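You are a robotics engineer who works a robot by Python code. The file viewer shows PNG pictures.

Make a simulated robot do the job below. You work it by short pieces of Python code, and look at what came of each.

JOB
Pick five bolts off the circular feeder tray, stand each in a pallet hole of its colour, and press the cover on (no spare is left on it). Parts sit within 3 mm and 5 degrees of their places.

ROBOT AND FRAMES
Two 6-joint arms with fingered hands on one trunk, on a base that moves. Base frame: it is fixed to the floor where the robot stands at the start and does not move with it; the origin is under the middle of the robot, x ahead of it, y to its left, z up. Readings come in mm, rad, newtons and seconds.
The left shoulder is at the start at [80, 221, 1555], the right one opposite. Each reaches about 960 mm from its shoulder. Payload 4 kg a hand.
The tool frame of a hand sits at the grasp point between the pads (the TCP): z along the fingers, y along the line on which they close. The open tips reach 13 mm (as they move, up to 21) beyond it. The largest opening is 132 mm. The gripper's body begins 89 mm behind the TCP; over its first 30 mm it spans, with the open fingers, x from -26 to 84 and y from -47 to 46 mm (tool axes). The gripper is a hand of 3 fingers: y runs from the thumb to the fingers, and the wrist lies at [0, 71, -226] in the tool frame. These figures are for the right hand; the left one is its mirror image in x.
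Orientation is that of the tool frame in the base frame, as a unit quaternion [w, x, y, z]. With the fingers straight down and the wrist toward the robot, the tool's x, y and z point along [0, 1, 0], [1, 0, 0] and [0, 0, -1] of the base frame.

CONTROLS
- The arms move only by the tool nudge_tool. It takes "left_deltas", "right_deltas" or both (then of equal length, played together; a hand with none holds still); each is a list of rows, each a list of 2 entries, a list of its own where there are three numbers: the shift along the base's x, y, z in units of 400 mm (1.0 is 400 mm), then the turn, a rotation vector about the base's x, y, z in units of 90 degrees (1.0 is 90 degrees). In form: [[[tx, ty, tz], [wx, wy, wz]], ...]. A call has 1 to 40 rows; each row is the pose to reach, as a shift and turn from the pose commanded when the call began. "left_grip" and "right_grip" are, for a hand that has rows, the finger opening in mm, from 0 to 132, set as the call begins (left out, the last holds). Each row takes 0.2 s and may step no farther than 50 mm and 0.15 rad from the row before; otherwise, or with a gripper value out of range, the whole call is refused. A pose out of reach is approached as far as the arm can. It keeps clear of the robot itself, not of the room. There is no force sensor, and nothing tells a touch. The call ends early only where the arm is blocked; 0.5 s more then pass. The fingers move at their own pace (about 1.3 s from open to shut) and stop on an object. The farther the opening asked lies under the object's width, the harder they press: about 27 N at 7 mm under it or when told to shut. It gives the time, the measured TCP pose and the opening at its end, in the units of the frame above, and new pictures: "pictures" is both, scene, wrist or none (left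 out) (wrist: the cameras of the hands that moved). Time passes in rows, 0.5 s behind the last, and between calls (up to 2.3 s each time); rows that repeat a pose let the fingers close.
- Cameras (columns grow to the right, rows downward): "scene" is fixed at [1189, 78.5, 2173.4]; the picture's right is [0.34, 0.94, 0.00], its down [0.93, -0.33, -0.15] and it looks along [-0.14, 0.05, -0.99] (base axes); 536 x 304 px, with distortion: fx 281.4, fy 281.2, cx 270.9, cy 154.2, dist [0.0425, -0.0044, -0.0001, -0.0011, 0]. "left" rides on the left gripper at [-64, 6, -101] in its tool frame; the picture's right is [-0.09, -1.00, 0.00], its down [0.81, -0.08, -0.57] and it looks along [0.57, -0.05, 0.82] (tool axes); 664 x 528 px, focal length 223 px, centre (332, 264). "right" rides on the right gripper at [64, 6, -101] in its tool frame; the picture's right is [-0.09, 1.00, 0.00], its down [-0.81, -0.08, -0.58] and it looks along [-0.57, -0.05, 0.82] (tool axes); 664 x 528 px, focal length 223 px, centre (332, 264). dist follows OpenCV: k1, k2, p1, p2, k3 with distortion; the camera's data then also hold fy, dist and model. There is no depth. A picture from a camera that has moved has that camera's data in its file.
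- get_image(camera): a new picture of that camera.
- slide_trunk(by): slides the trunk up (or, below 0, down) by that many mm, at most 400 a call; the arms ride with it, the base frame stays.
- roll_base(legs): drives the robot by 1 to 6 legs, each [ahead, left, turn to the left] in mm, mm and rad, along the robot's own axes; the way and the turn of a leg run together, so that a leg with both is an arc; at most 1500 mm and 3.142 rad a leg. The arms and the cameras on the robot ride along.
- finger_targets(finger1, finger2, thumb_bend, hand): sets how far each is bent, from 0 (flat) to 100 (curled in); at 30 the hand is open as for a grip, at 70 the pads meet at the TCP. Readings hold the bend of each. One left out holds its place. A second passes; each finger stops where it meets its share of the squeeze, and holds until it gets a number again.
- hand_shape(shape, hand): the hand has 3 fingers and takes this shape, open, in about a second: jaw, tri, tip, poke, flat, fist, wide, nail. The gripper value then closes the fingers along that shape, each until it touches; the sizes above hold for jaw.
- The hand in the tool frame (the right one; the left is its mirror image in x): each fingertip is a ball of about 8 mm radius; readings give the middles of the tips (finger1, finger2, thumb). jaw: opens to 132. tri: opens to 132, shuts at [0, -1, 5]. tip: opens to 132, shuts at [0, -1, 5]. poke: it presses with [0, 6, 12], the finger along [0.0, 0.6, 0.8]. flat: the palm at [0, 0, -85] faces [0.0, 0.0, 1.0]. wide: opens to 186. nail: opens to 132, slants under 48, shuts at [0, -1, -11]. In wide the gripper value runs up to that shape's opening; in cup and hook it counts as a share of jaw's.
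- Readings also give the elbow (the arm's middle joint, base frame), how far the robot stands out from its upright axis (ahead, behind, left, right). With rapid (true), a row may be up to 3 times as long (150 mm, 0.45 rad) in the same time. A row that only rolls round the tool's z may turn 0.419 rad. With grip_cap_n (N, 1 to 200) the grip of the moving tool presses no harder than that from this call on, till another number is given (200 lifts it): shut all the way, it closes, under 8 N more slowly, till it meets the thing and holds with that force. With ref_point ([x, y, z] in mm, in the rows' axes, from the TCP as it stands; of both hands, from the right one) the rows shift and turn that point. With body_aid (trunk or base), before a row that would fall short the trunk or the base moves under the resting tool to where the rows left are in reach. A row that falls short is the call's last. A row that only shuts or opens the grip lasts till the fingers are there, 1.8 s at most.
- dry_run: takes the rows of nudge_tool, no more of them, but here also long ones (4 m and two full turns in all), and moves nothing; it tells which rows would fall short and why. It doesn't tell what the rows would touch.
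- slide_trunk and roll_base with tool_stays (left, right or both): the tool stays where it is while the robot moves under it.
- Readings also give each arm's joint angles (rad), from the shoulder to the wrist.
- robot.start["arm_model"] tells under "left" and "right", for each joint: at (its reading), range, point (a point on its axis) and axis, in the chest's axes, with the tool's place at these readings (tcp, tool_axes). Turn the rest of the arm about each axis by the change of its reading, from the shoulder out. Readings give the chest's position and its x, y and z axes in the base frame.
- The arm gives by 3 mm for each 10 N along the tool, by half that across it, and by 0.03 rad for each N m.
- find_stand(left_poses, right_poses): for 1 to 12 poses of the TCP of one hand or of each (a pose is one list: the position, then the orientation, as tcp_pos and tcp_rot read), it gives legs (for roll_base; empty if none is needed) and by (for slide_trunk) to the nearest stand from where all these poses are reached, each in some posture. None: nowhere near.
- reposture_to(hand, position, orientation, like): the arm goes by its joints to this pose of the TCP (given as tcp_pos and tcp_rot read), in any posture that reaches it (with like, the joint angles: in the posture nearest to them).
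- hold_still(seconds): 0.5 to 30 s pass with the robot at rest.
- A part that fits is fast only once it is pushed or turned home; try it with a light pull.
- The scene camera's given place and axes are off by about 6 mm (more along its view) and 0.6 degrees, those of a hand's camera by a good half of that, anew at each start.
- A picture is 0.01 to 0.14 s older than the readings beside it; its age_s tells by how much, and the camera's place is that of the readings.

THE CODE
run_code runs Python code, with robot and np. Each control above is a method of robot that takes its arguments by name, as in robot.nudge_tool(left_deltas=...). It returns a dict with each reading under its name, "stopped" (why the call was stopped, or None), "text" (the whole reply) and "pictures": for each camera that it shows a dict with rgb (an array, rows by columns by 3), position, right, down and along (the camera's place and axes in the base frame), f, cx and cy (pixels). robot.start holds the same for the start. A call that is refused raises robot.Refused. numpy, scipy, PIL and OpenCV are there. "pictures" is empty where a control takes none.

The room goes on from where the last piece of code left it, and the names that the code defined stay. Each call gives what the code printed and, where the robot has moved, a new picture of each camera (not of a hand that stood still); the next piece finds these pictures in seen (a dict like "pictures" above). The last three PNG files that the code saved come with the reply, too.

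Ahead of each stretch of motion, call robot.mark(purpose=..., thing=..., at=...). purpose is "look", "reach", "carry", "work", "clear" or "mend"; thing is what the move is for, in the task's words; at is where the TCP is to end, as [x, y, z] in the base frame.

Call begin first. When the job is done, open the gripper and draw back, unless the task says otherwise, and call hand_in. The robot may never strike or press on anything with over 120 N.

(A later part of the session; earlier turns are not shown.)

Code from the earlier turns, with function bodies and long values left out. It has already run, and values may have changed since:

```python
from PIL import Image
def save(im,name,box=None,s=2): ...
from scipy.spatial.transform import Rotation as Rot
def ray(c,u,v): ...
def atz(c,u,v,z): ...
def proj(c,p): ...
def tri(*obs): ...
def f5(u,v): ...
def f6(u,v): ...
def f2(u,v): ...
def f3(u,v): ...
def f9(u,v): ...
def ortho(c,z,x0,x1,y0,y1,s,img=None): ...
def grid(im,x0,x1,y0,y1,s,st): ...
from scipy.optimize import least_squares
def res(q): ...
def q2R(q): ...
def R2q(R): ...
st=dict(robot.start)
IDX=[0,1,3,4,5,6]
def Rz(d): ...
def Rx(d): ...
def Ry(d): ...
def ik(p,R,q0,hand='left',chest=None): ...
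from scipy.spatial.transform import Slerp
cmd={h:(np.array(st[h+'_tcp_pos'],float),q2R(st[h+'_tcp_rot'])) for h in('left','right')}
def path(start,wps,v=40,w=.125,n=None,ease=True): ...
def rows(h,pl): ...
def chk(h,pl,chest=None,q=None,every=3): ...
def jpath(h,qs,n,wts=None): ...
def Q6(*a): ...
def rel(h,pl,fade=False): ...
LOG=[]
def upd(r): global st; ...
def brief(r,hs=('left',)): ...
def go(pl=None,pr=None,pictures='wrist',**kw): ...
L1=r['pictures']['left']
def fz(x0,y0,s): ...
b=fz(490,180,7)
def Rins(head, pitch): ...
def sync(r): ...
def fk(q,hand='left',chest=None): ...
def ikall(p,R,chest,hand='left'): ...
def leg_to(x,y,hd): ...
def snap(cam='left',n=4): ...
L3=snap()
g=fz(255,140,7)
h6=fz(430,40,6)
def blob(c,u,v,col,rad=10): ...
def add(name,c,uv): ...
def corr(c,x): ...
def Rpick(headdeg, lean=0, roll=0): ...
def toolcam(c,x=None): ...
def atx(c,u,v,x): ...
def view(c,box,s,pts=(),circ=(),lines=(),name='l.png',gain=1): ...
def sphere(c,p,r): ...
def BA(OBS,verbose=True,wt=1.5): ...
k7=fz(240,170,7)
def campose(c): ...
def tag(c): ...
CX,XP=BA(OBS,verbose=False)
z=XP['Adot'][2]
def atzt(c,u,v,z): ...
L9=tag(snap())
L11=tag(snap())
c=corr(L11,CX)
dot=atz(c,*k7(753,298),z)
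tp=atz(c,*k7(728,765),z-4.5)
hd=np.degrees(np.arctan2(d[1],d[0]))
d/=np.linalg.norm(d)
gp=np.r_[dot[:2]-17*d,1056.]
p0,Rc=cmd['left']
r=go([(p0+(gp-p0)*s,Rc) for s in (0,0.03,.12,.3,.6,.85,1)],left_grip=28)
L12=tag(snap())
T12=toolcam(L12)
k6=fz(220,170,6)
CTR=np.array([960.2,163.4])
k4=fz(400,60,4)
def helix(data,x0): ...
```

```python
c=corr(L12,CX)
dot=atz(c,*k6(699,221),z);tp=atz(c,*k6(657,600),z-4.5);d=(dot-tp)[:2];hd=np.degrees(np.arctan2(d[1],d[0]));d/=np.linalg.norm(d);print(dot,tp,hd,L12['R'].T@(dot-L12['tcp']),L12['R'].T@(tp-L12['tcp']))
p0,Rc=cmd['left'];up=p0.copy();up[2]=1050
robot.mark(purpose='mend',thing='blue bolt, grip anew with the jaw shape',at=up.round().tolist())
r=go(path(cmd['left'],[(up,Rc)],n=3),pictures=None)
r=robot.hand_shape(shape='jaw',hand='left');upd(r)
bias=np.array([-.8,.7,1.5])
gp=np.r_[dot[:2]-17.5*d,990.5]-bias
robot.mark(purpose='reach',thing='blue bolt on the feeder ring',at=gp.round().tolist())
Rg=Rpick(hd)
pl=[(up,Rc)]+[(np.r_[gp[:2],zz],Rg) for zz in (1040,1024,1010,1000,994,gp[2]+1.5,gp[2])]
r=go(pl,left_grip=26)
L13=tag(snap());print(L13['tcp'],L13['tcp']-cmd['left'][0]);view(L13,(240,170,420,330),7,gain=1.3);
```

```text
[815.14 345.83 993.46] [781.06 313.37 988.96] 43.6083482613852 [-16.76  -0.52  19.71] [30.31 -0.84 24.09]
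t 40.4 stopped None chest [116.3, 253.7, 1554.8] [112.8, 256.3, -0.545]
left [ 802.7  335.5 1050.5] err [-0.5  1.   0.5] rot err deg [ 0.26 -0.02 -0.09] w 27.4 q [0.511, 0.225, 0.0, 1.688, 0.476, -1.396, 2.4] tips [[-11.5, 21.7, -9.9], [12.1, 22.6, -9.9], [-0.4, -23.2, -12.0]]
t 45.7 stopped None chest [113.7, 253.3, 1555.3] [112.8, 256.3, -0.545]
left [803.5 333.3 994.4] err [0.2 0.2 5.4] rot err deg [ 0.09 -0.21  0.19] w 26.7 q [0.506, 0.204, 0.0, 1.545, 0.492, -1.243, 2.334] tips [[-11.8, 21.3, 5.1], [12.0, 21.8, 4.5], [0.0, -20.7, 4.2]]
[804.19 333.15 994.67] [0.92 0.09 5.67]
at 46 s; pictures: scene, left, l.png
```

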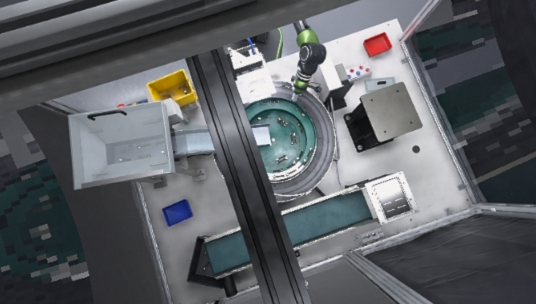

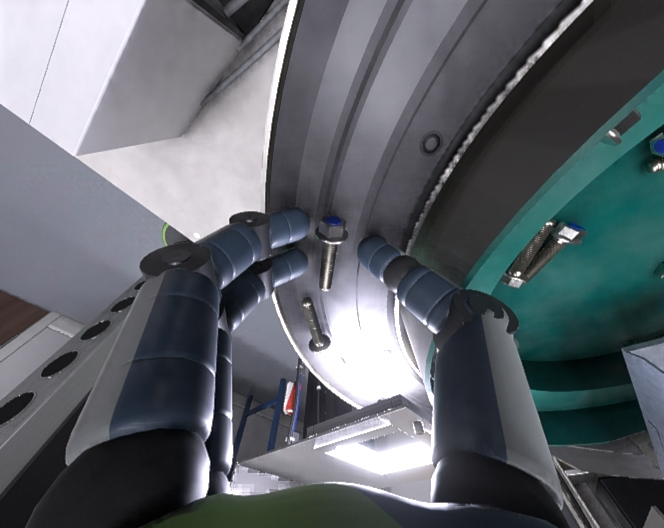

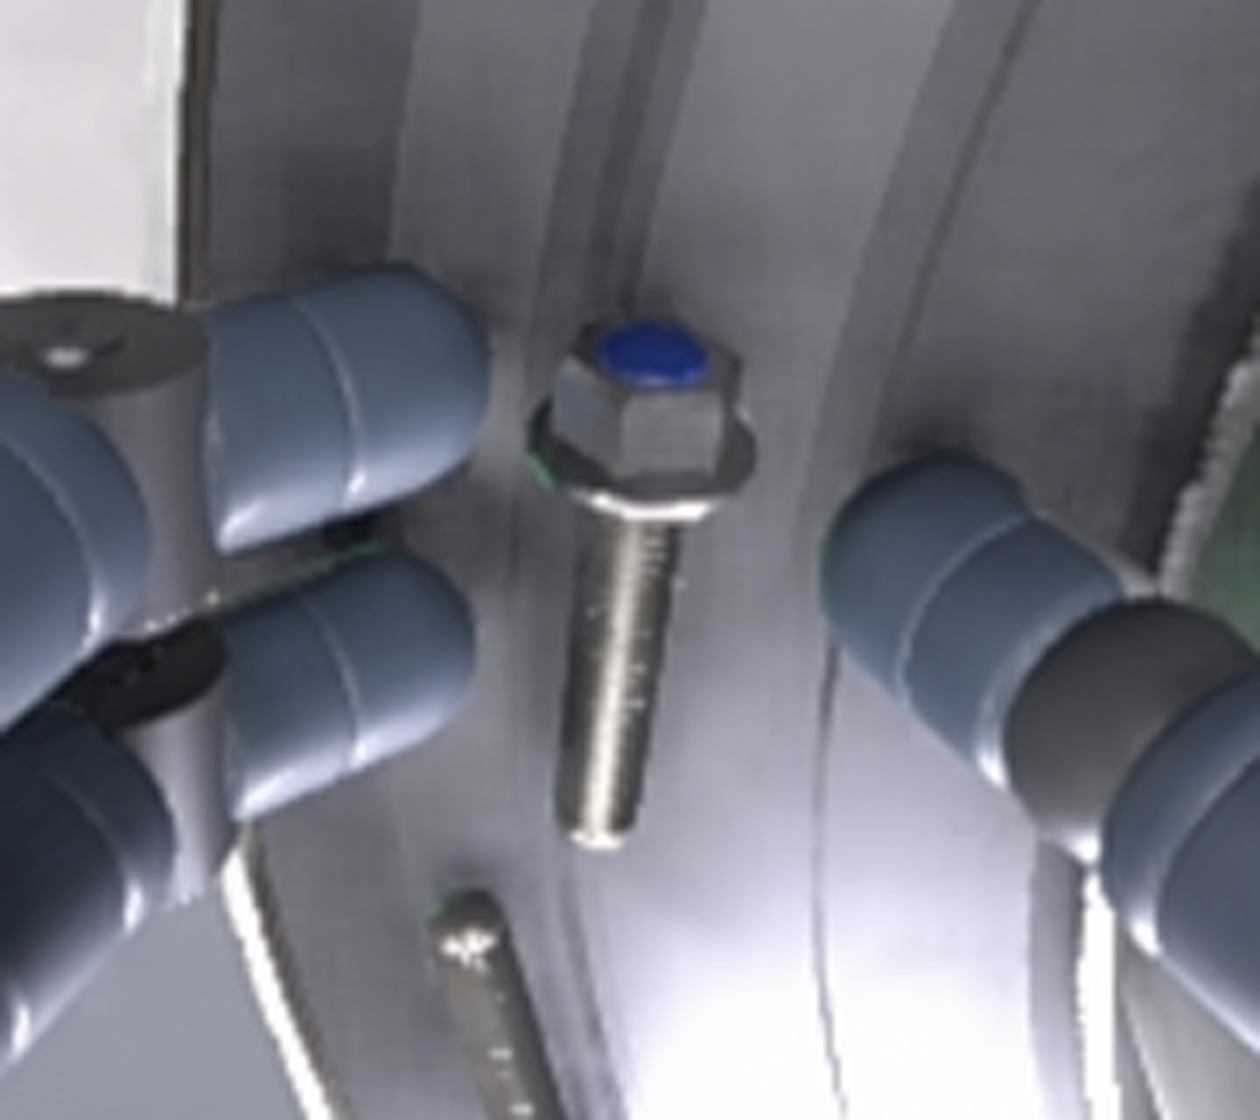

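```python
p0,Rc=cmd['left'];p1=p0+[0,0,3.5]
robot.mark(purpose='reach',thing='blue bolt on the feeder ring',at=[803,334,994])
r=go([(p1,Rc)]*3,left_grip=0,grip_cap_n=2.5)
A0=tag(snap())
print(st['left_bend'])
view(A0,(280,190,400,320),8,gain=1.3);
```

```text
t 46.9 stopped None chest [115.9, 254.1, 1555.6] [112.8, 256.3, -0.545]
left [803.8 333.3 994.8] err [0.5 0.2 2.3] rot err deg [ 0.19 -0.17  0.19] w 6.3 q [0.504, 0.204, 0.0, 1.552, 0.487, -1.25, 2.339] tips [[-11.7, 12.3, 6.1], [11.8, 7.1, 4.5], [-0.2, -15.7, 3.8]]
[68.0, 70.0, 67.0]
at 47 s; pictures: scene, left, l.png
```

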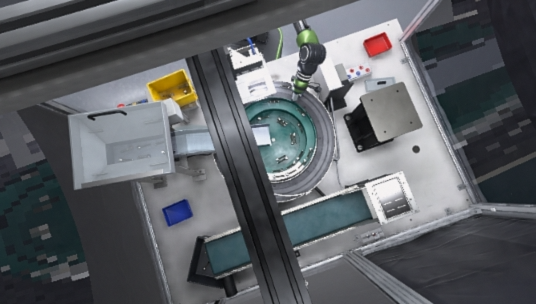

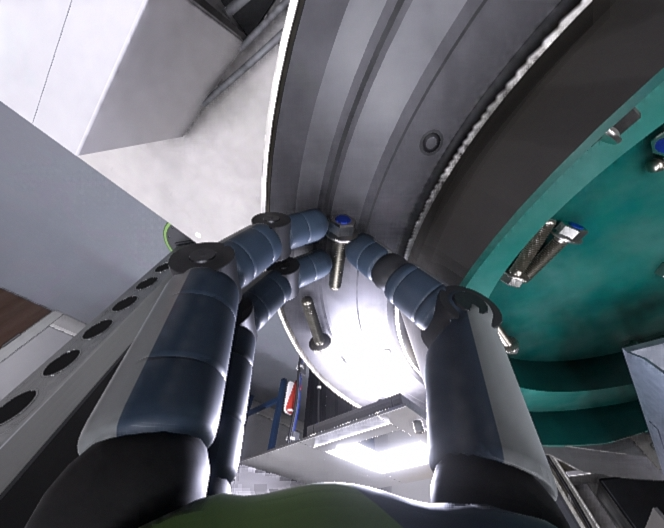

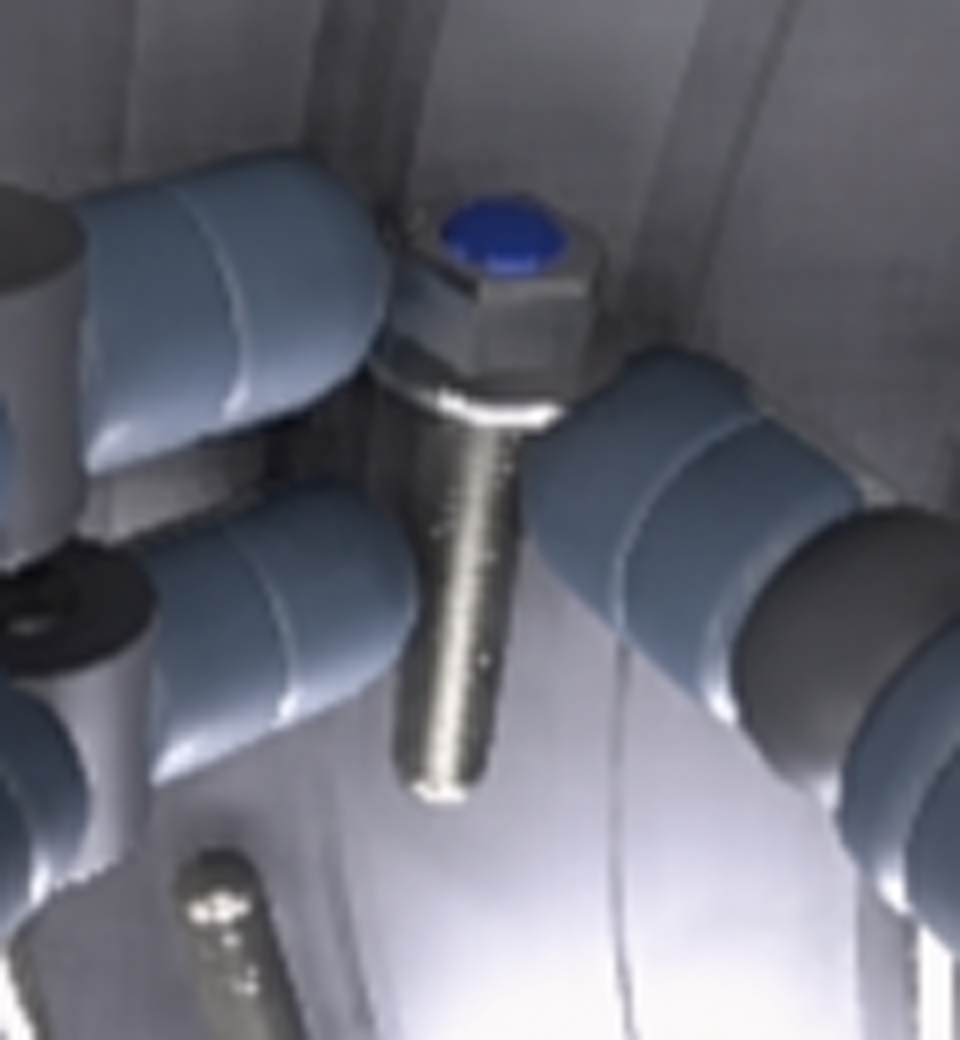

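```python
p0,Rc=cmd['left']
robot.mark(purpose='carry',thing='blue bolt',at=(p0+[0,0,12]).round().tolist())
r=go([(p0+[0,0,dz],Rc) for dz in (3,8,12)])
A1=tag(snap())
r=robot.hold_still(seconds=2);upd(r);brief(r)
A2=tag(snap())
Image.fromarray(np.hstack([view(c,(310,200,370,310),8,gain=1.3,name=None) for c in (A0,A1,A2)])).save('l.png')
```

```text
t 48.0 stopped None chest [116.4, 254.0, 1555.6] [112.8, 256.3, -0.545]
left [ 803.5  332.5 1004.7] err [ 0.2 -0.6  0.2] rot err deg [0.21 0.09 0.19] w 5.6 q [0.504, 0.206, 0.0, 1.578, 0.482, -1.278, 2.353] tips [[-11.7, 12.3, 6.1], [12.0, 7.4, 4.5], [-0.1, -12.9, 4.1]]
t 50.0 stopped None chest [117.7, 255.0, 1555.0] [112.8, 256.3, -0.545]
left [ 803.5  332.3 1005. ] err [ 0.2 -0.8  0.5] rot err deg [0.21 0.09 0.19] w 5.6 q [0.504, 0.206, 0.0, 1.58, 0.482, -1.278, 2.354] tips [[-11.7, 12.3, 6.1], [12.0, 7.4, 4.5], [-0.1, -12.9, 4.1]]
at 50 s; pictures: scene, left, l.png
```

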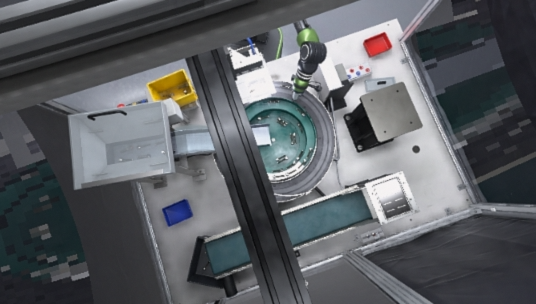

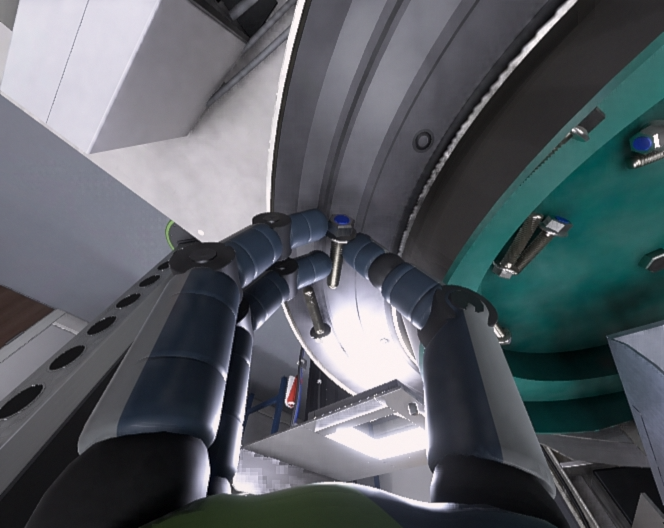

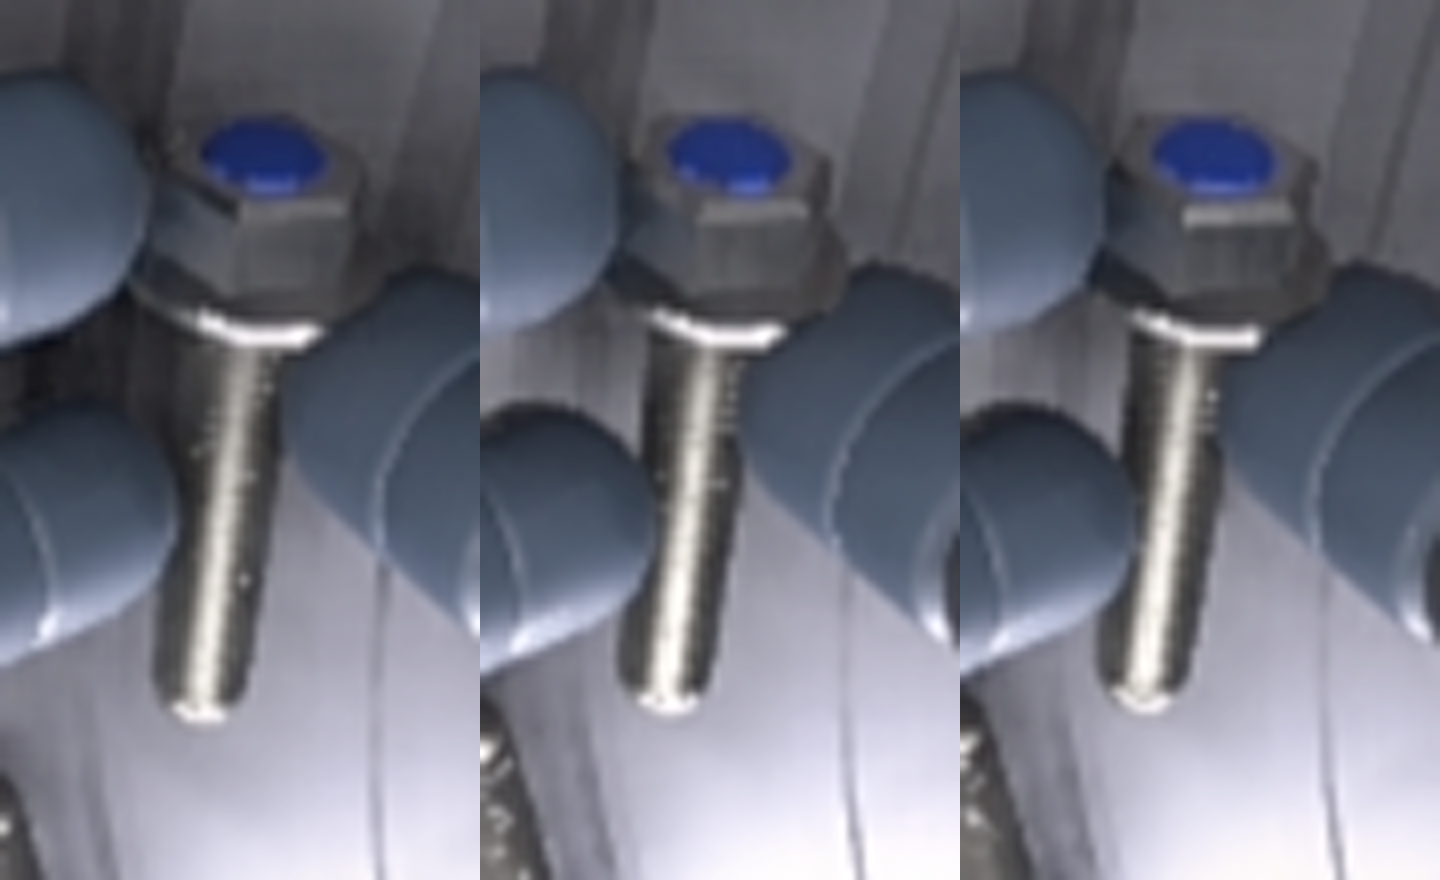

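```python
k8=fz(310,200,8)
def inhand(c,duv,tuv,zdot=1.0,Ln=48.3):
    T=toolcam(c);dot=atz(T,*duv,zdot);o,d=ray(T,*tuv);w=o-dot;bq=w@d;disc=bq*bq-(w@w-Ln*Ln)
    tip=o+d*(-bq+np.sqrt(max(disc,0)));return dot,tip,(tip-dot)/np.linalg.norm(tip-dot)
print(inhand(A0,k8(264,155),k8(200,700)))
dotT,tipT,bT=inhand(A2,k8(255,155),k8(184,690));print(dotT,tipT,bT)
def Rup(bT,head=0):
    R=Rins(head,0);v=R@bT;ax=np.cross(v,[0,0,-1.]);return Rot.from_rotvec(ax/np.linalg.norm(ax)*np.arccos(-v[2])).as_matrix()@R
def slerp(Ra,Rb,s): return Slerp([0,1],Rot.from_matrix(np.array([Ra,Rb])))(s).as_matrix()
Ri=Rup(bT,0);p0,Rc=cmd['left']
HOLE={n:XP[n] for n in('b1','b2','r2','r3')};HOLE['r1']=HOLE['b1']+HOLE['r2']-HOLE['b2'];print(HOLE)
pe=HOLE['b2']+[0,0,30+220]-Ri@tipT;print(pe)
pl=path(cmd['left'],[(p0+[-6,10,45],Rc),([765,480,1065],slerp(Rc,Ri,.35)),([722,660,1040],slerp(Rc,Ri,.8)),(pe,Ri)],v=36,w=.11)
q=chk('left',pl)
ch=[*st['chest position'][:2],1335,np.degrees(st['robot x, y, heading'][2])]
for n in HOLE:
    qq,e=ik(HOLE[n]+[0,0,-12]-Ri@tipT,Ri,q,'left',ch);print(n,qq[IDX],round(e,1))
print(robot.dry_run(left_deltas=rows('left',pl))['text'])
```

```text
(array([-17.88,  -3.3 ,   1.  ]), array([30.14, -4.48,  6.06]), array([ 0.99, -0.02,  0.1 ]))
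[-17.83  -2.76   1.  ] [30.09 -3.22  7.04] [ 0.99 -0.01  0.13]
{'b1': array([712.32, 681.84, 719.11]), 'b2': array([712.91, 736.76, 717.22]), 'r2': array([686.91, 763.34, 717.28]), 'r3': array([712.59, 790.51, 717.09]), 'r1': array([686.33, 708.43, 719.18])}
[709.68 739.68 997.98]
0 [ 802.  335. 1022.] [ 0.51  0.22  1.61  0.48 -1.32  2.37] 0.0 elb [ 413.  399. 1198.] wr [ 753.  386. 1247.]
3 [ 787.  380. 1059.] [ 0.59  0.1   1.84  0.51 -1.35  2.19] 0.0 elb [ 371.  407. 1187.] wr [ 703.  421. 1277.]
6 [ 767.  470. 1065.] [ 0.83 -0.06  1.96  0.7  -1.29  1.68] 0.0 elb [ 310.  408. 1179.] wr [ 632.  502. 1256.]
9 [ 747.  551. 1060.] [ 1.13 -0.14  1.91  1.   -1.31  1.07] 0.0 elb [ 282.  395. 1179.] wr [ 568.  583. 1212.]
12 [ 728.  631. 1046.] [ 1.43 -0.08  1.67  1.26 -1.49  0.47] 0.0 elb [ 301.  410. 1179.] wr [ 519.  675. 1148.]
15 [ 714.  712. 1016.] [ 1.63  0.17  1.13  1.37 -1.7  -0.13] 0.0 elb [ 341.  492. 1192.] wr [ 490.  774. 1064.]
17 [710. 740. 998.] [ 1.68  0.34  0.76  1.36 -1.76 -0.43] 0.0 elb [ 363.  550. 1216.] wr [ 486.  810. 1027.]
b1 [ 1.62  0.26  0.75  1.37 -1.69 -0.52] 0.0
b2 [ 1.67  0.56  0.22  1.31 -1.67 -0.74] 3.6
r2 [ 1.75  0.58  0.22  1.26 -1.7  -0.73] 9.4
r3 [ 1.71  0.61  0.22  1.28 -1.63 -0.68] 24.2
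r1 [ 1.7   0.31  0.66  1.32 -1.75 -0.56] 0.0
every row is in reach
left fingertips at the last pose, as now bent (base frame): [[716.0, 752.0, 1010.0], [711.0, 748.0, 986.0], [713.0, 727.0, 998.0]]
at 50 s; pictures: scene
```

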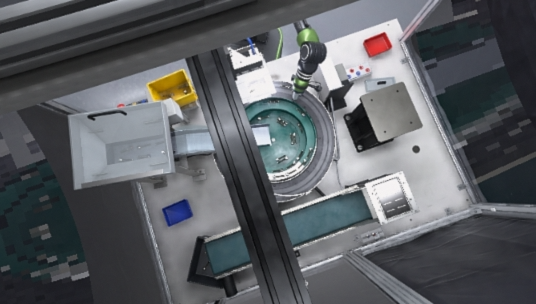

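```python
pe=HOLE['b2']+[0,0,22+280]-Ri@tipT
pl=path(cmd['left'],[(p0+[-6,10,45],Rc),([765,480,1070],slerp(Rc,Ri,.35)),([722,660,1068],slerp(Rc,Ri,.8)),(pe,Ri)],v=36,w=.11)
robot.mark(purpose='carry',thing='blue bolt to a blue pallet hole',at=(pe-[0,0,280]).round().tolist())
r=go(pl)
H0=tag(dict(r['pictures']['left']))
if r['left_grip_width']>3 and not r['stopped']:
    z0=st['chest position'][2]
    r=robot.slide_trunk(by=-280);upd(r);LOG.append(r)
    cmd['left']=(cmd['left'][0]+[0,0,-280],cmd['left'][1]);cmd['right']=(cmd['right'][0]+[0,0,-280],cmd['right'][1]);brief(r)
H1=tag(snap());print(H1['tcp']-cmd['left'][0]);view(H1,(220,170,460,400),5,gain=1.2);
```

```text
t 54.0 stopped None chest [116.2, 255.4, 1555.4] [112.8, 256.3, -0.545]
left [ 707.7  741.1 1051.1] err [-2.   1.4  1.1] rot err deg [ 0.02 -0.22  0.08] w 4.7 q [1.689, 0.241, 0.0, 1.08, 1.403, -1.81, -0.211] tips [[-11.7, 12.3, 6.1], [12.9, 8.3, 4.9], [-0.1, -12.9, 4.1]]
t 58.1 stopped None chest [115.2, 254.8, 1275.7] [112.8, 256.3, -0.545]
left [708.  742.7 771.9] err [-1.7  3.   1.9] rot err deg [0.02 0.03 0.08] w 4.7 q [1.689, 0.241, 0.0, 1.082, 1.401, -1.808, -0.209] tips [[-11.7, 12.3, 6.1], [12.9, 8.3, 4.9], [-0.1, -12.9, 4.1]]
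[-2.    1.58  2.31]
at 58 s; pictures: scene, right, left, l.png
```

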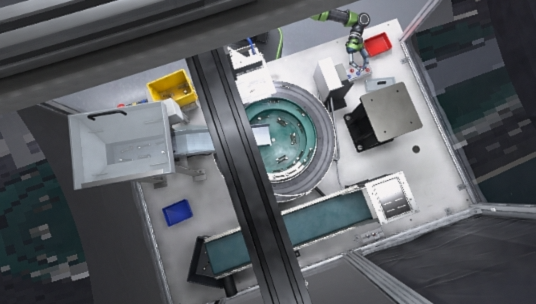

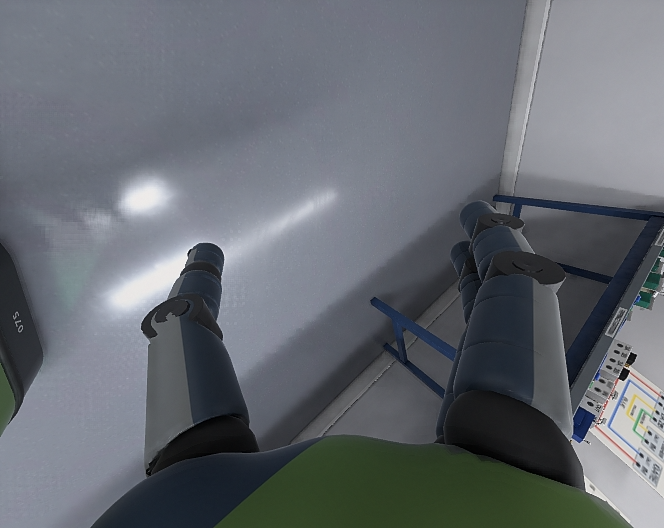

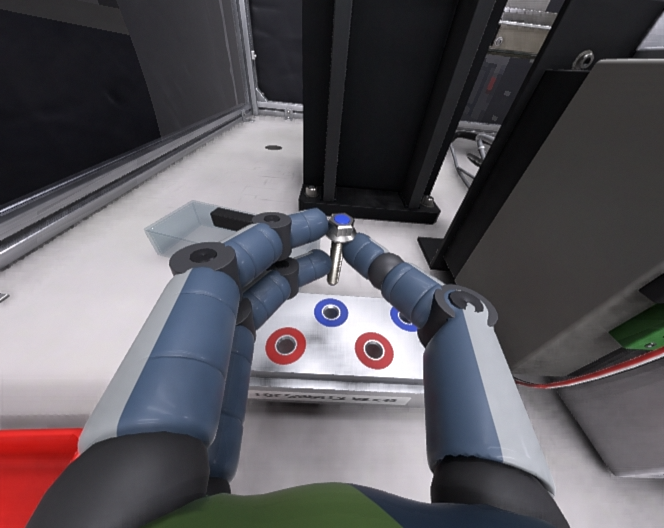

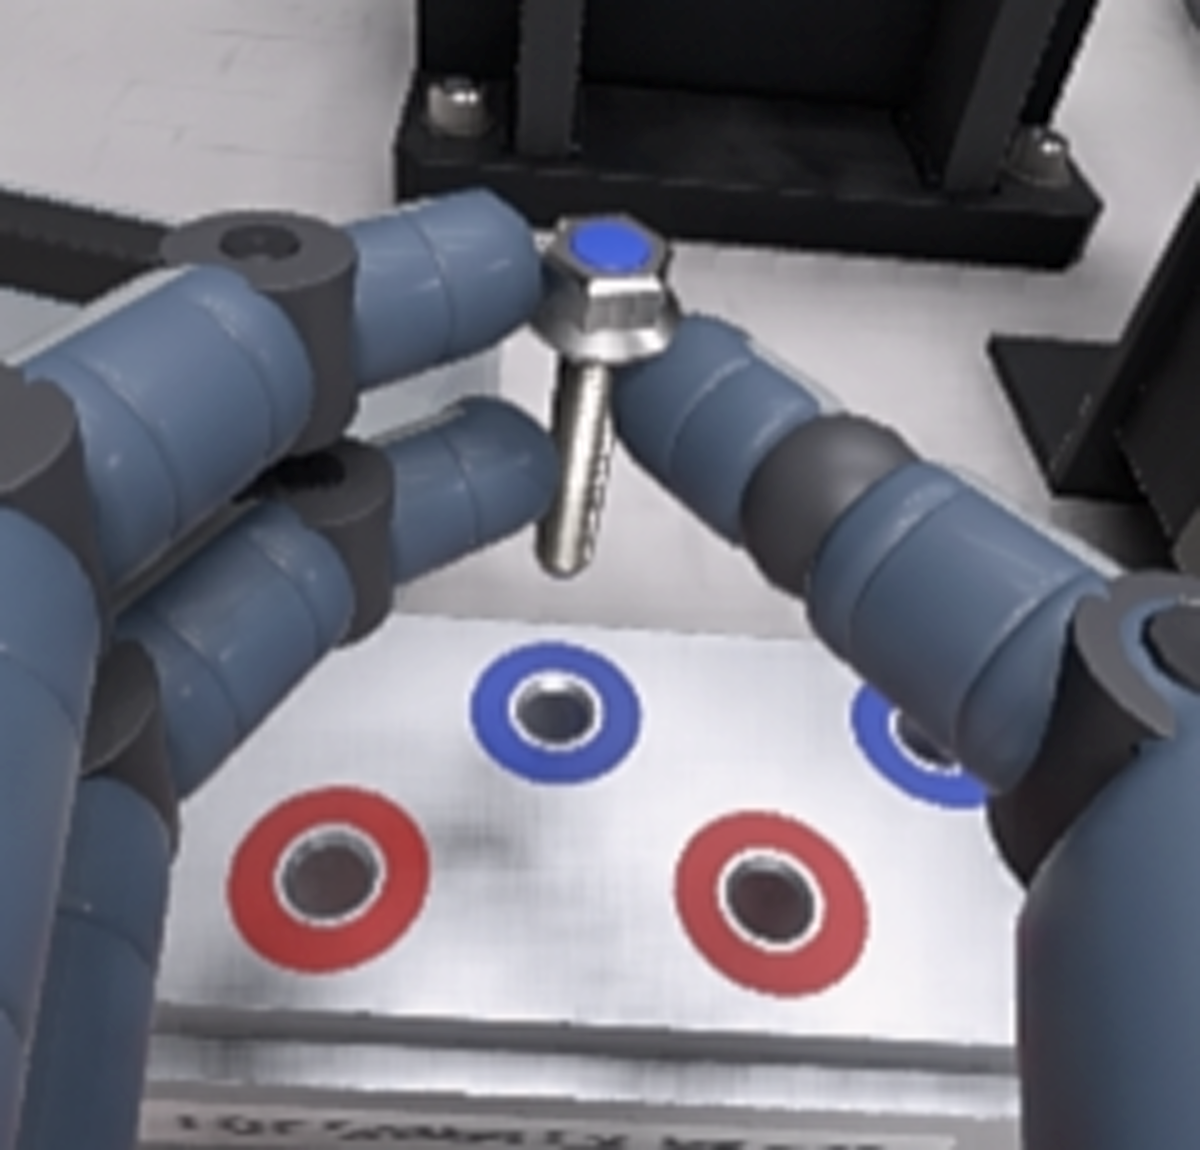

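```python
from scipy.ndimage import map_coordinates
LAY={'b1':(13,-54),'r1':(-13,-27),'b2':(13,0),'r2':(-13,27),'r3':(13,54)}
PAL=np.array([699.8,736.3,717.5,0.,12.])
def holep(P_,n): return P_[:3]+Rz(P_[3])@np.r_[LAY[n],0]
def ringpts(c,cc,P_,n,rs):
    im=c['rgb'].astype(float);k=(im[...,0]-im[...,1]) if n[0]=='r' else (im[...,2]-im[...,1]);lum=im[...,1]
    h=holep(P_,n);out=[]
    for t in np.linspace(0,2*np.pi,60,endpoint=False):
        uv=proj(cc,h+rs[:,None]*[np.cos(t),np.sin(t),0])
        v=map_coordinates(k,[uv[:,1],uv[:,0]],order=1);l=map_coordinates(lum,[uv[:,1],uv[:,0]],order=1)
        if v.max()<65 or v[-1]>22 or l[-1]<130: continue
        i=np.where(v>.8*v.max())[0][-1];lo,hi=l[max(i-3,0):i+1].min(),np.median(l[-4:]);th=(lo+hi)/2
        j=i+np.argmax(l[i:]>th)
        if j<=0 or j>=len(rs)-3 or l[j]<=th or l[j-1]>th: continue
        f=(th-l[j-1])/(l[j]-l[j-1]);out.append(uv[j-1]+f*(uv[j]-uv[j-1]))
    return out
def fitpal(c,P0=None,names=LAY,fixr=None,free=False):
    cc=corr(c,CX);P_=np.array(PAL if P0 is None else P0,float)
    for it in range(4):
        rs=np.arange(5,19,.25) if it<2 else np.arange(8.5,15,.2)
        D=[(n,ray(cc,*uv)[1]) for n in names for uv in ringpts(c,cc,P_,n,rs)]
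        o=cc['position'];dirs=np.array([d for _,d in D]);lay=np.array([[*LAY[n],0] for n,_ in D])
        def f(x):
            dd=dirs@Rot.from_rotvec(np.r_[x[5:7]*.001,0]).as_matrix().T
            p=o+dd*((x[2]-o[2])/dd[:,2])[:,None];hc=x[:3]+lay@Rz(x[3]).T
            return np.r_[(np.linalg.norm(p-hc,axis=1)-x[4])/.2,x[5:7]/(30 if free else 2),(x[4]-fixr)*50 if fixr else 0]
        s=least_squares(f,np.r_[P_[:5],0,0],loss='soft_l1');P_=s.x[:5]
    print('pallet',s.x,'n',{n:sum(1 for m_,_ in D if m_==n) for n in names},'rms',round(float(np.std(s.fun[:-3])*.2),2))
    return P_
PAL1=fitpal(H1);fitpal(H1,free=True)
def circ(cc,p,r,ax=(0,0,1)):
    ax=np.array(ax,float);u=np.cross(ax,[.3,.5,.1]);u/=np.linalg.norm(u);v=np.cross(ax,u);t=np.linspace(0,2*np.pi,40)[:,None]
    return proj(cc,np.array(p)+r*(np.cos(t)*u+np.sin(t)*v))
def boltlines(T,dot,b_):
    s=np.cross(b_,dot-T['position']);s/=np.linalg.norm(s)
    return [circ(T,dot,4,b_),circ(T,dot+7.3*b_,8.3,b_),circ(T,dot+48.3*b_,3.4,b_)]+[proj(T,[dot+10*b_+e*3.95*s,dot+47*b_+e*3.95*s]) for e in(1,-1)]
def dotuv(c,uv=(341,219),col='b'): 
    im=c['rgb'].astype(float);k=(im[...,2]-im[...,1]) if col=='b' else (im[...,0]-im[...,1])
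    Y,X=np.mgrid[:k.shape[0],:k.shape[1]];u,v=uv
    for _ in range(3):
        mk=((X-u)/11.)**2+((Y-v)/9.)**2<1;mx=np.percentile(k[mk],85);w=np.clip((k-.35*mx)/(.3*mx),0,1)*mk;u,v=(w*X).sum()/w.sum(),(w*Y).sum()/w.sum()
    return u,v
print(dotuv(A2),dotuv(H1))
dotT,tipT,bT=inhand(H1,dotuv(H1),fz(220,170,5)(563,560));print(dotT,tipT,bT)
cH=corr(H1,CX)
view(H1,(300,200,380,340),9,lines=boltlines(toolcam(H1),dotT,bT)+[circ(cH,holep(PAL1,'b2'),r_) for r_ in (PAL1[4],5)]);
```

```text
pallet [696.69 737.45 717.26   0.2   11.94   0.47  -4.11] n {'b1': 23, 'r1': 60, 'b2': 60, 'r2': 54, 'r3': 0} rms 0.07
pallet [697.28 737.62 717.61   0.16  11.95   1.83  -8.7 ] n {'b1': 23, 'r1': 60, 'b2': 60, 'r2': 55, 'r3': 0} rms 0.08
(np.float64(341.53718712219586), np.float64(219.49776116061435)) (np.float64(341.6821818640001), np.float64(218.922183467638))
[-17.85  -2.87   1.  ] [29.52 -2.94 10.45] [ 0.98 -0.    0.2 ]
at 58 s; pictures: l.png
```

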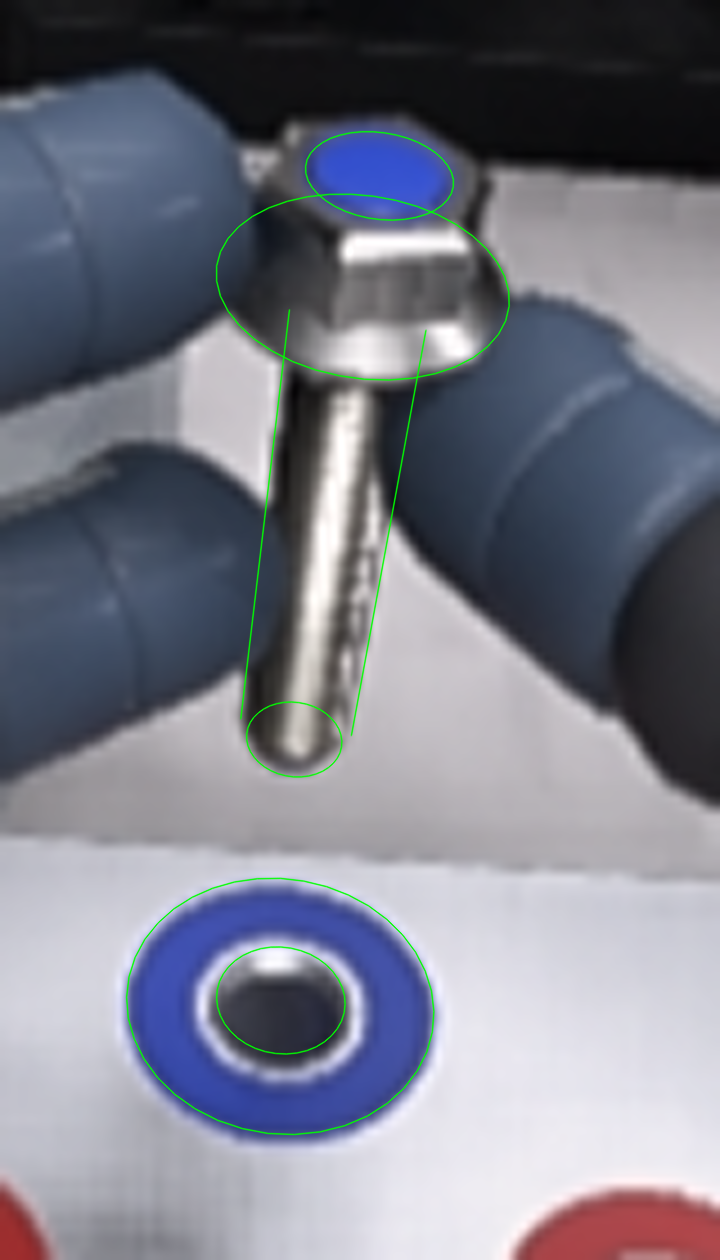

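```python
def fitpal(c,P0=None,names=LAY,fixr=11.95):
    cc=corr(c,CX);P_=np.array(PAL if P0 is None else P0,float);o=cc['position'];rv=np.zeros(2)
    def cam(rv):
        Rv=Rot.from_rotvec(np.r_[rv*.001,0]).as_matrix();e=dict(cc)
        for k in('right','down','along'): e[k]=Rv@cc[k]
        return e,Rv
    for it in range(4):
        rs=np.arange(5,19,.25) if it<2 else np.arange(8.5,15,.2)
        D=[(n,ray(cc,*uv)[1]) for n in names for uv in ringpts(c,cam(rv)[0],P_,n,rs)]
        dirs=np.array([d for _,d in D]);lay=np.array([[*LAY[n],0] for n,_ in D])
        def f(x):
            dd=dirs@cam(x[5:7])[1].T
            p=o+dd*((x[2]-o[2])/dd[:,2])[:,None];hc=x[:3]+lay@Rz(x[3]).T
            return np.r_[(np.linalg.norm(p-hc,axis=1)-x[4])/.2,x[5:7]/3,(x[4]-fixr)*50]
        s=least_squares(f,np.r_[P_[:5],rv],loss='soft_l1');P_=s.x[:5];rv=s.x[5:7]
    print('pallet',s.x,'n',{n:sum(1 for m_,_ in D if m_==n) for n in names},'rms',round(float(np.std(s.fun[:-3])*.2),2))
    c['cc'],Rv=cam(rv);c['pal']=P_
    c['Rw']=Rv@c['R'];c['pw']=o+Rv@(c['tcp']-o)     # tool pose consistent with the pallet fit
    return P_
def status(c,n,dotT,tipT,bT):
    h=holep(c['pal'],n);tip=c['pw']+c['Rw']@tipT;bw=c['Rw']@bT
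    print('tip-hole',tip-h,'axis',bw,'tilt deg',round(np.degrees(np.arccos(-bw[2])),1));return tip-h,bw
def aim(c,n,tipT,bT,dz,dxy=(0,0),up=True):
    # commanded pose that puts the tip dz above hole n with the bolt upright
    h=holep(c['pal'],n);bw=c['Rw']@bT;ax=np.cross(bw,[0,0,-1.])
    dR=Rot.from_rotvec(ax if up else 0*ax).as_matrix()
    pw=h+[*dxy,dz]-dR@c['Rw']@tipT
    return cmd['left'][0]+(pw-c['pw']),dR@cmd['left'][1]
fitpal(H1);status(H1,'b2',dotT,tipT,bT)
tg=aim(H1,'b2',tipT,bT,2.5,(-.4,0));print(tg[0]-cmd['left'][0])
robot.mark(purpose='carry',thing='blue bolt into the middle blue hole',at=tg[0].round().tolist())
r=go(path(cmd['left'],[tg],n=3))
H2=tag(snap(n=2));fitpal(H2,PAL1)
view(H2,(300,200,380,340),9);
```

```text
pallet [696.59 737.45 717.21   0.2   11.94   0.44  -3.3 ] n {'b1': 24, 'r1': 60, 'b2': 60, 'r2': 55, 'r3': 0} rms 0.06
tip-hole [ 5.15  1.22 24.78] axis [ 0.08  0.01 -1.  ] tilt deg 4.4
[ -3.22  -0.92 -21.88]
t 59.7 stopped None chest [115.2, 254.8, 1275.7] [112.8, 256.3, -0.545]
left [704.1 741.3 749.7] err [-2.4  2.5  1.6] rot err deg [-0.07 -0.24  0.14] w 4.7 q [1.691, 0.248, 0.0, 1.051, 1.346, -1.798, -0.192] tips [[-11.7, 12.3, 6.1], [12.9, 8.3, 4.9], [-0.1, -12.9, 4.1]]
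pallet [696.3  737.42 716.39   0.05  11.94  -0.79  -0.9 ] n {'b1': 0, 'r1': 60, 'b2': 32, 'r2': 23, 'r3': 0} rms 0.07
at 60 s; pictures: scene, left, l.png
```

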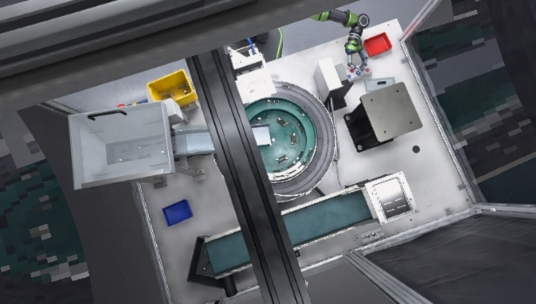

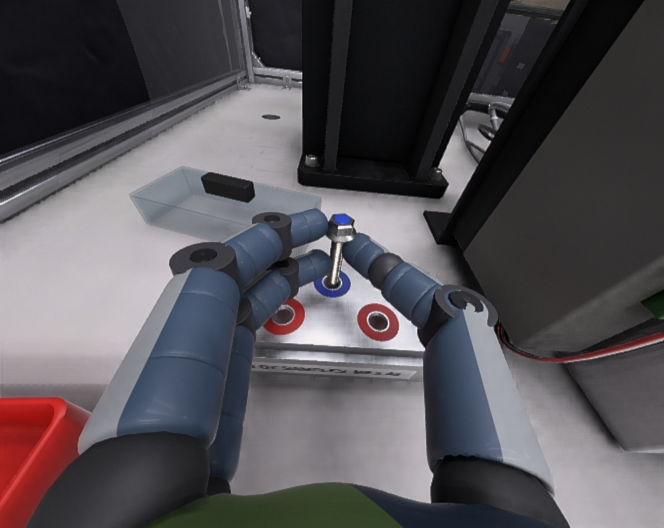

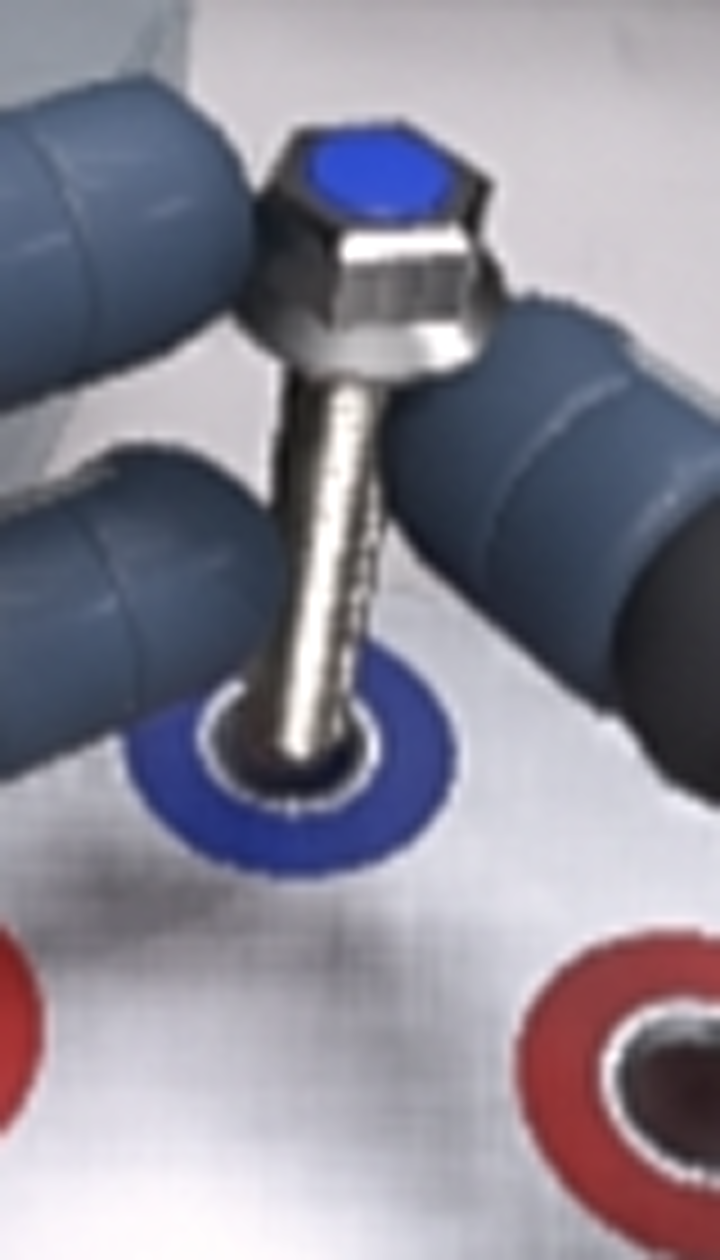

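```python
k9=fz(300,200,9)
dotT,tipT,bT=inhand(H2,dotuv(H2),k9(295,737));print(dotT,tipT,bT)
e,bw=status(H2,'b2',dotT,tipT,bT)
for n,p in (('f1',[-12,12.3,5]),('f2',[12,8,5]),('th',[0,-13,4])): print(n,H2['pw']+H2['Rw']@p-holep(H2['pal'],'b2'))
view(H2,(310,260,360,310),18,lines=boltlines(toolcam(H2),dotT,bT)+[circ(H2['cc'],holep(H2['pal'],'b2'),r_) for r_ in (11.95,5)],gain=1.4);
```

```text
[-17.85  -2.88   1.  ] [29.49 -3.02 10.59] [ 0.98 -0.    0.2 ]
tip-hole [-0.75 -0.27  1.23] axis [ 0. -0. -1.] tilt deg 0.3
f1 [ 1.92 15.09 43.  ]
f2 [-2.79 10.77 19.47]
th [ -1.42 -10.22  31.45]
at 60 s; pictures: l.png
```

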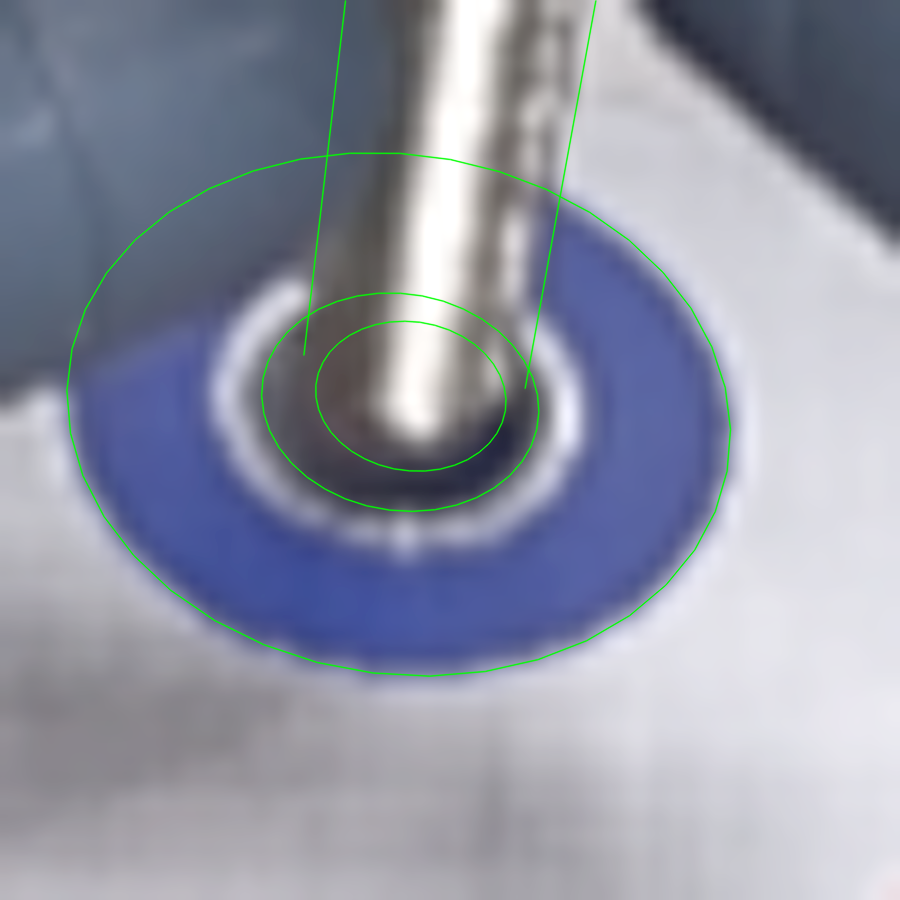

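```python
p0,Rc=cmd['left']
robot.mark(purpose='carry',thing='blue bolt into the middle blue hole',at=(p0+[0,0,-10]).round().tolist())
r=go([(p0+[.6,.25,dz],Rc) for dz in (-.7,-3.5,-7,-10)])
H3=tag(snap(n=2));fitpal(H3,PAL1);print(dotuv(H3),dotuv(H2));status(H3,'b2',dotT,tipT,bT)
view(H3,(300,200,380,320),9,lines=boltlines(toolcam(H3),dotT,bT));
```

```text
t 61.0 stopped None chest [115.2, 254.9, 1275.7] [112.8, 256.3, -0.545]
left [706.4 740.7 737.7] err [-0.7  1.7 -0.4] rot err deg [-0.07 -0.24  0.14] w 4.6 q [1.686, 0.264, 0.0, 0.997, 1.339, -1.785, -0.229] tips [[-11.7, 12.3, 6.1], [12.9, 8.3, 4.9], [-0.1, -12.9, 4.1]]
pallet [696.68 736.8  716.66   0.09  11.96   0.91  -1.81] n {'b1': 0, 'r1': 35, 'b2': 6, 'r2': 21, 'r3': 0} rms 0.07
(np.float64(341.9041784548422), np.float64(218.5564744287269)) (np.float64(341.6952397604581), np.float64(218.92175547493116))
tip-hole [ 0.89 -0.62 -8.75] axis [ 0. -0. -1.] tilt deg 0.1
at 61 s; pictures: scene, left, l.png
```

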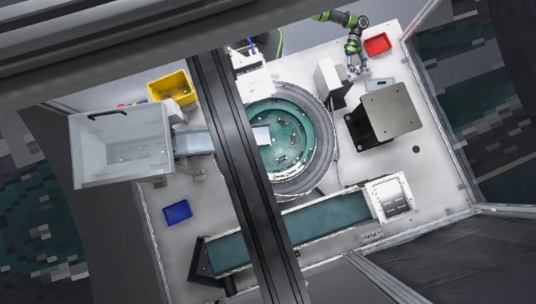

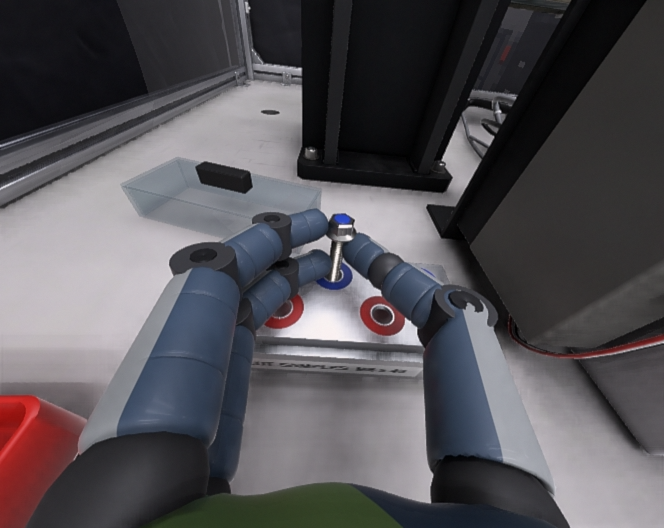

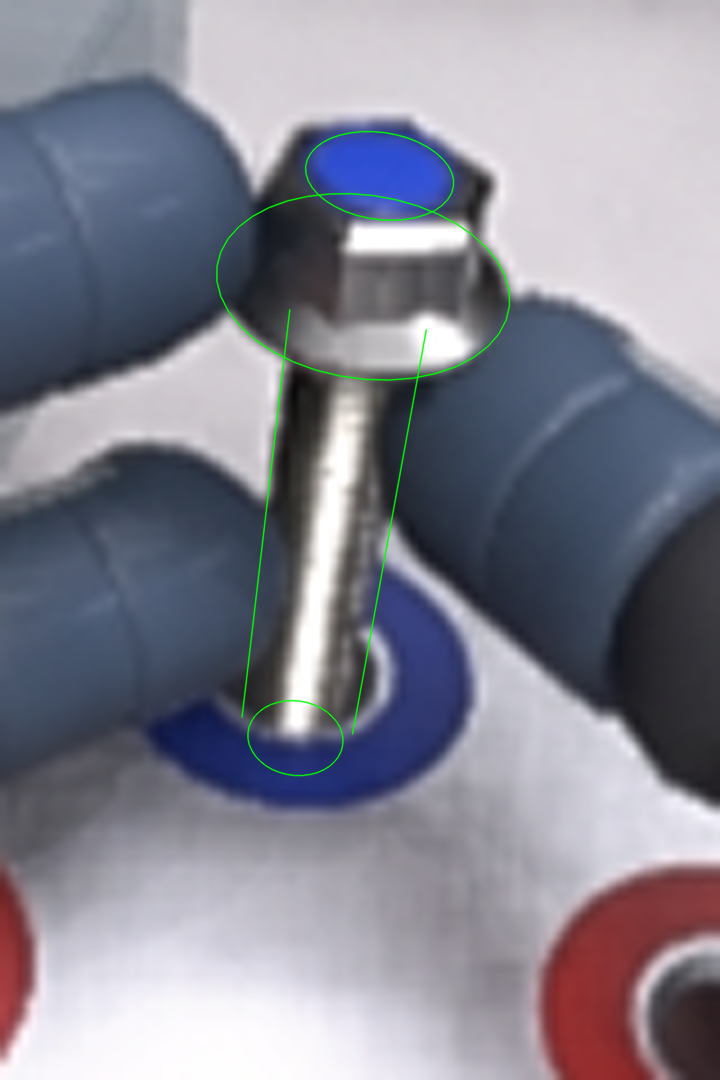

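```python
p0,Rc=cmd['left']
robot.mark(purpose='clear',thing='blue bolt in its hole',at=p0.round().tolist())
r=go([(p0,Rc)]*2,left_grip=28)
H4=tag(snap(n=2));fitpal(H4,PAL1)
view(H4,(260,190,420,340),7);
```

```text
t 62.3 stopped None chest [115.2, 254.8, 1275.7] [112.8, 256.3, -0.545]
left [706.3 740.4 737.6] err [-0.8  1.4 -0.5] rot err deg [-0.14 -0.17  0.23] w 29.3 q [1.686, 0.264, 0.0, 0.997, 1.339, -1.785, -0.229] tips [[-12.0, 22.2, 5.8], [12.2, 21.1, 4.9], [-0.3, -22.5, 4.9]]
pallet [696.83 736.91 716.89   0.13  11.97   1.06  -3.14] n {'b1': 0, 'r1': 48, 'b2': 38, 'r2': 33, 'r3': 0} rms 0.07
at 62 s; pictures: scene, left, l.png
```

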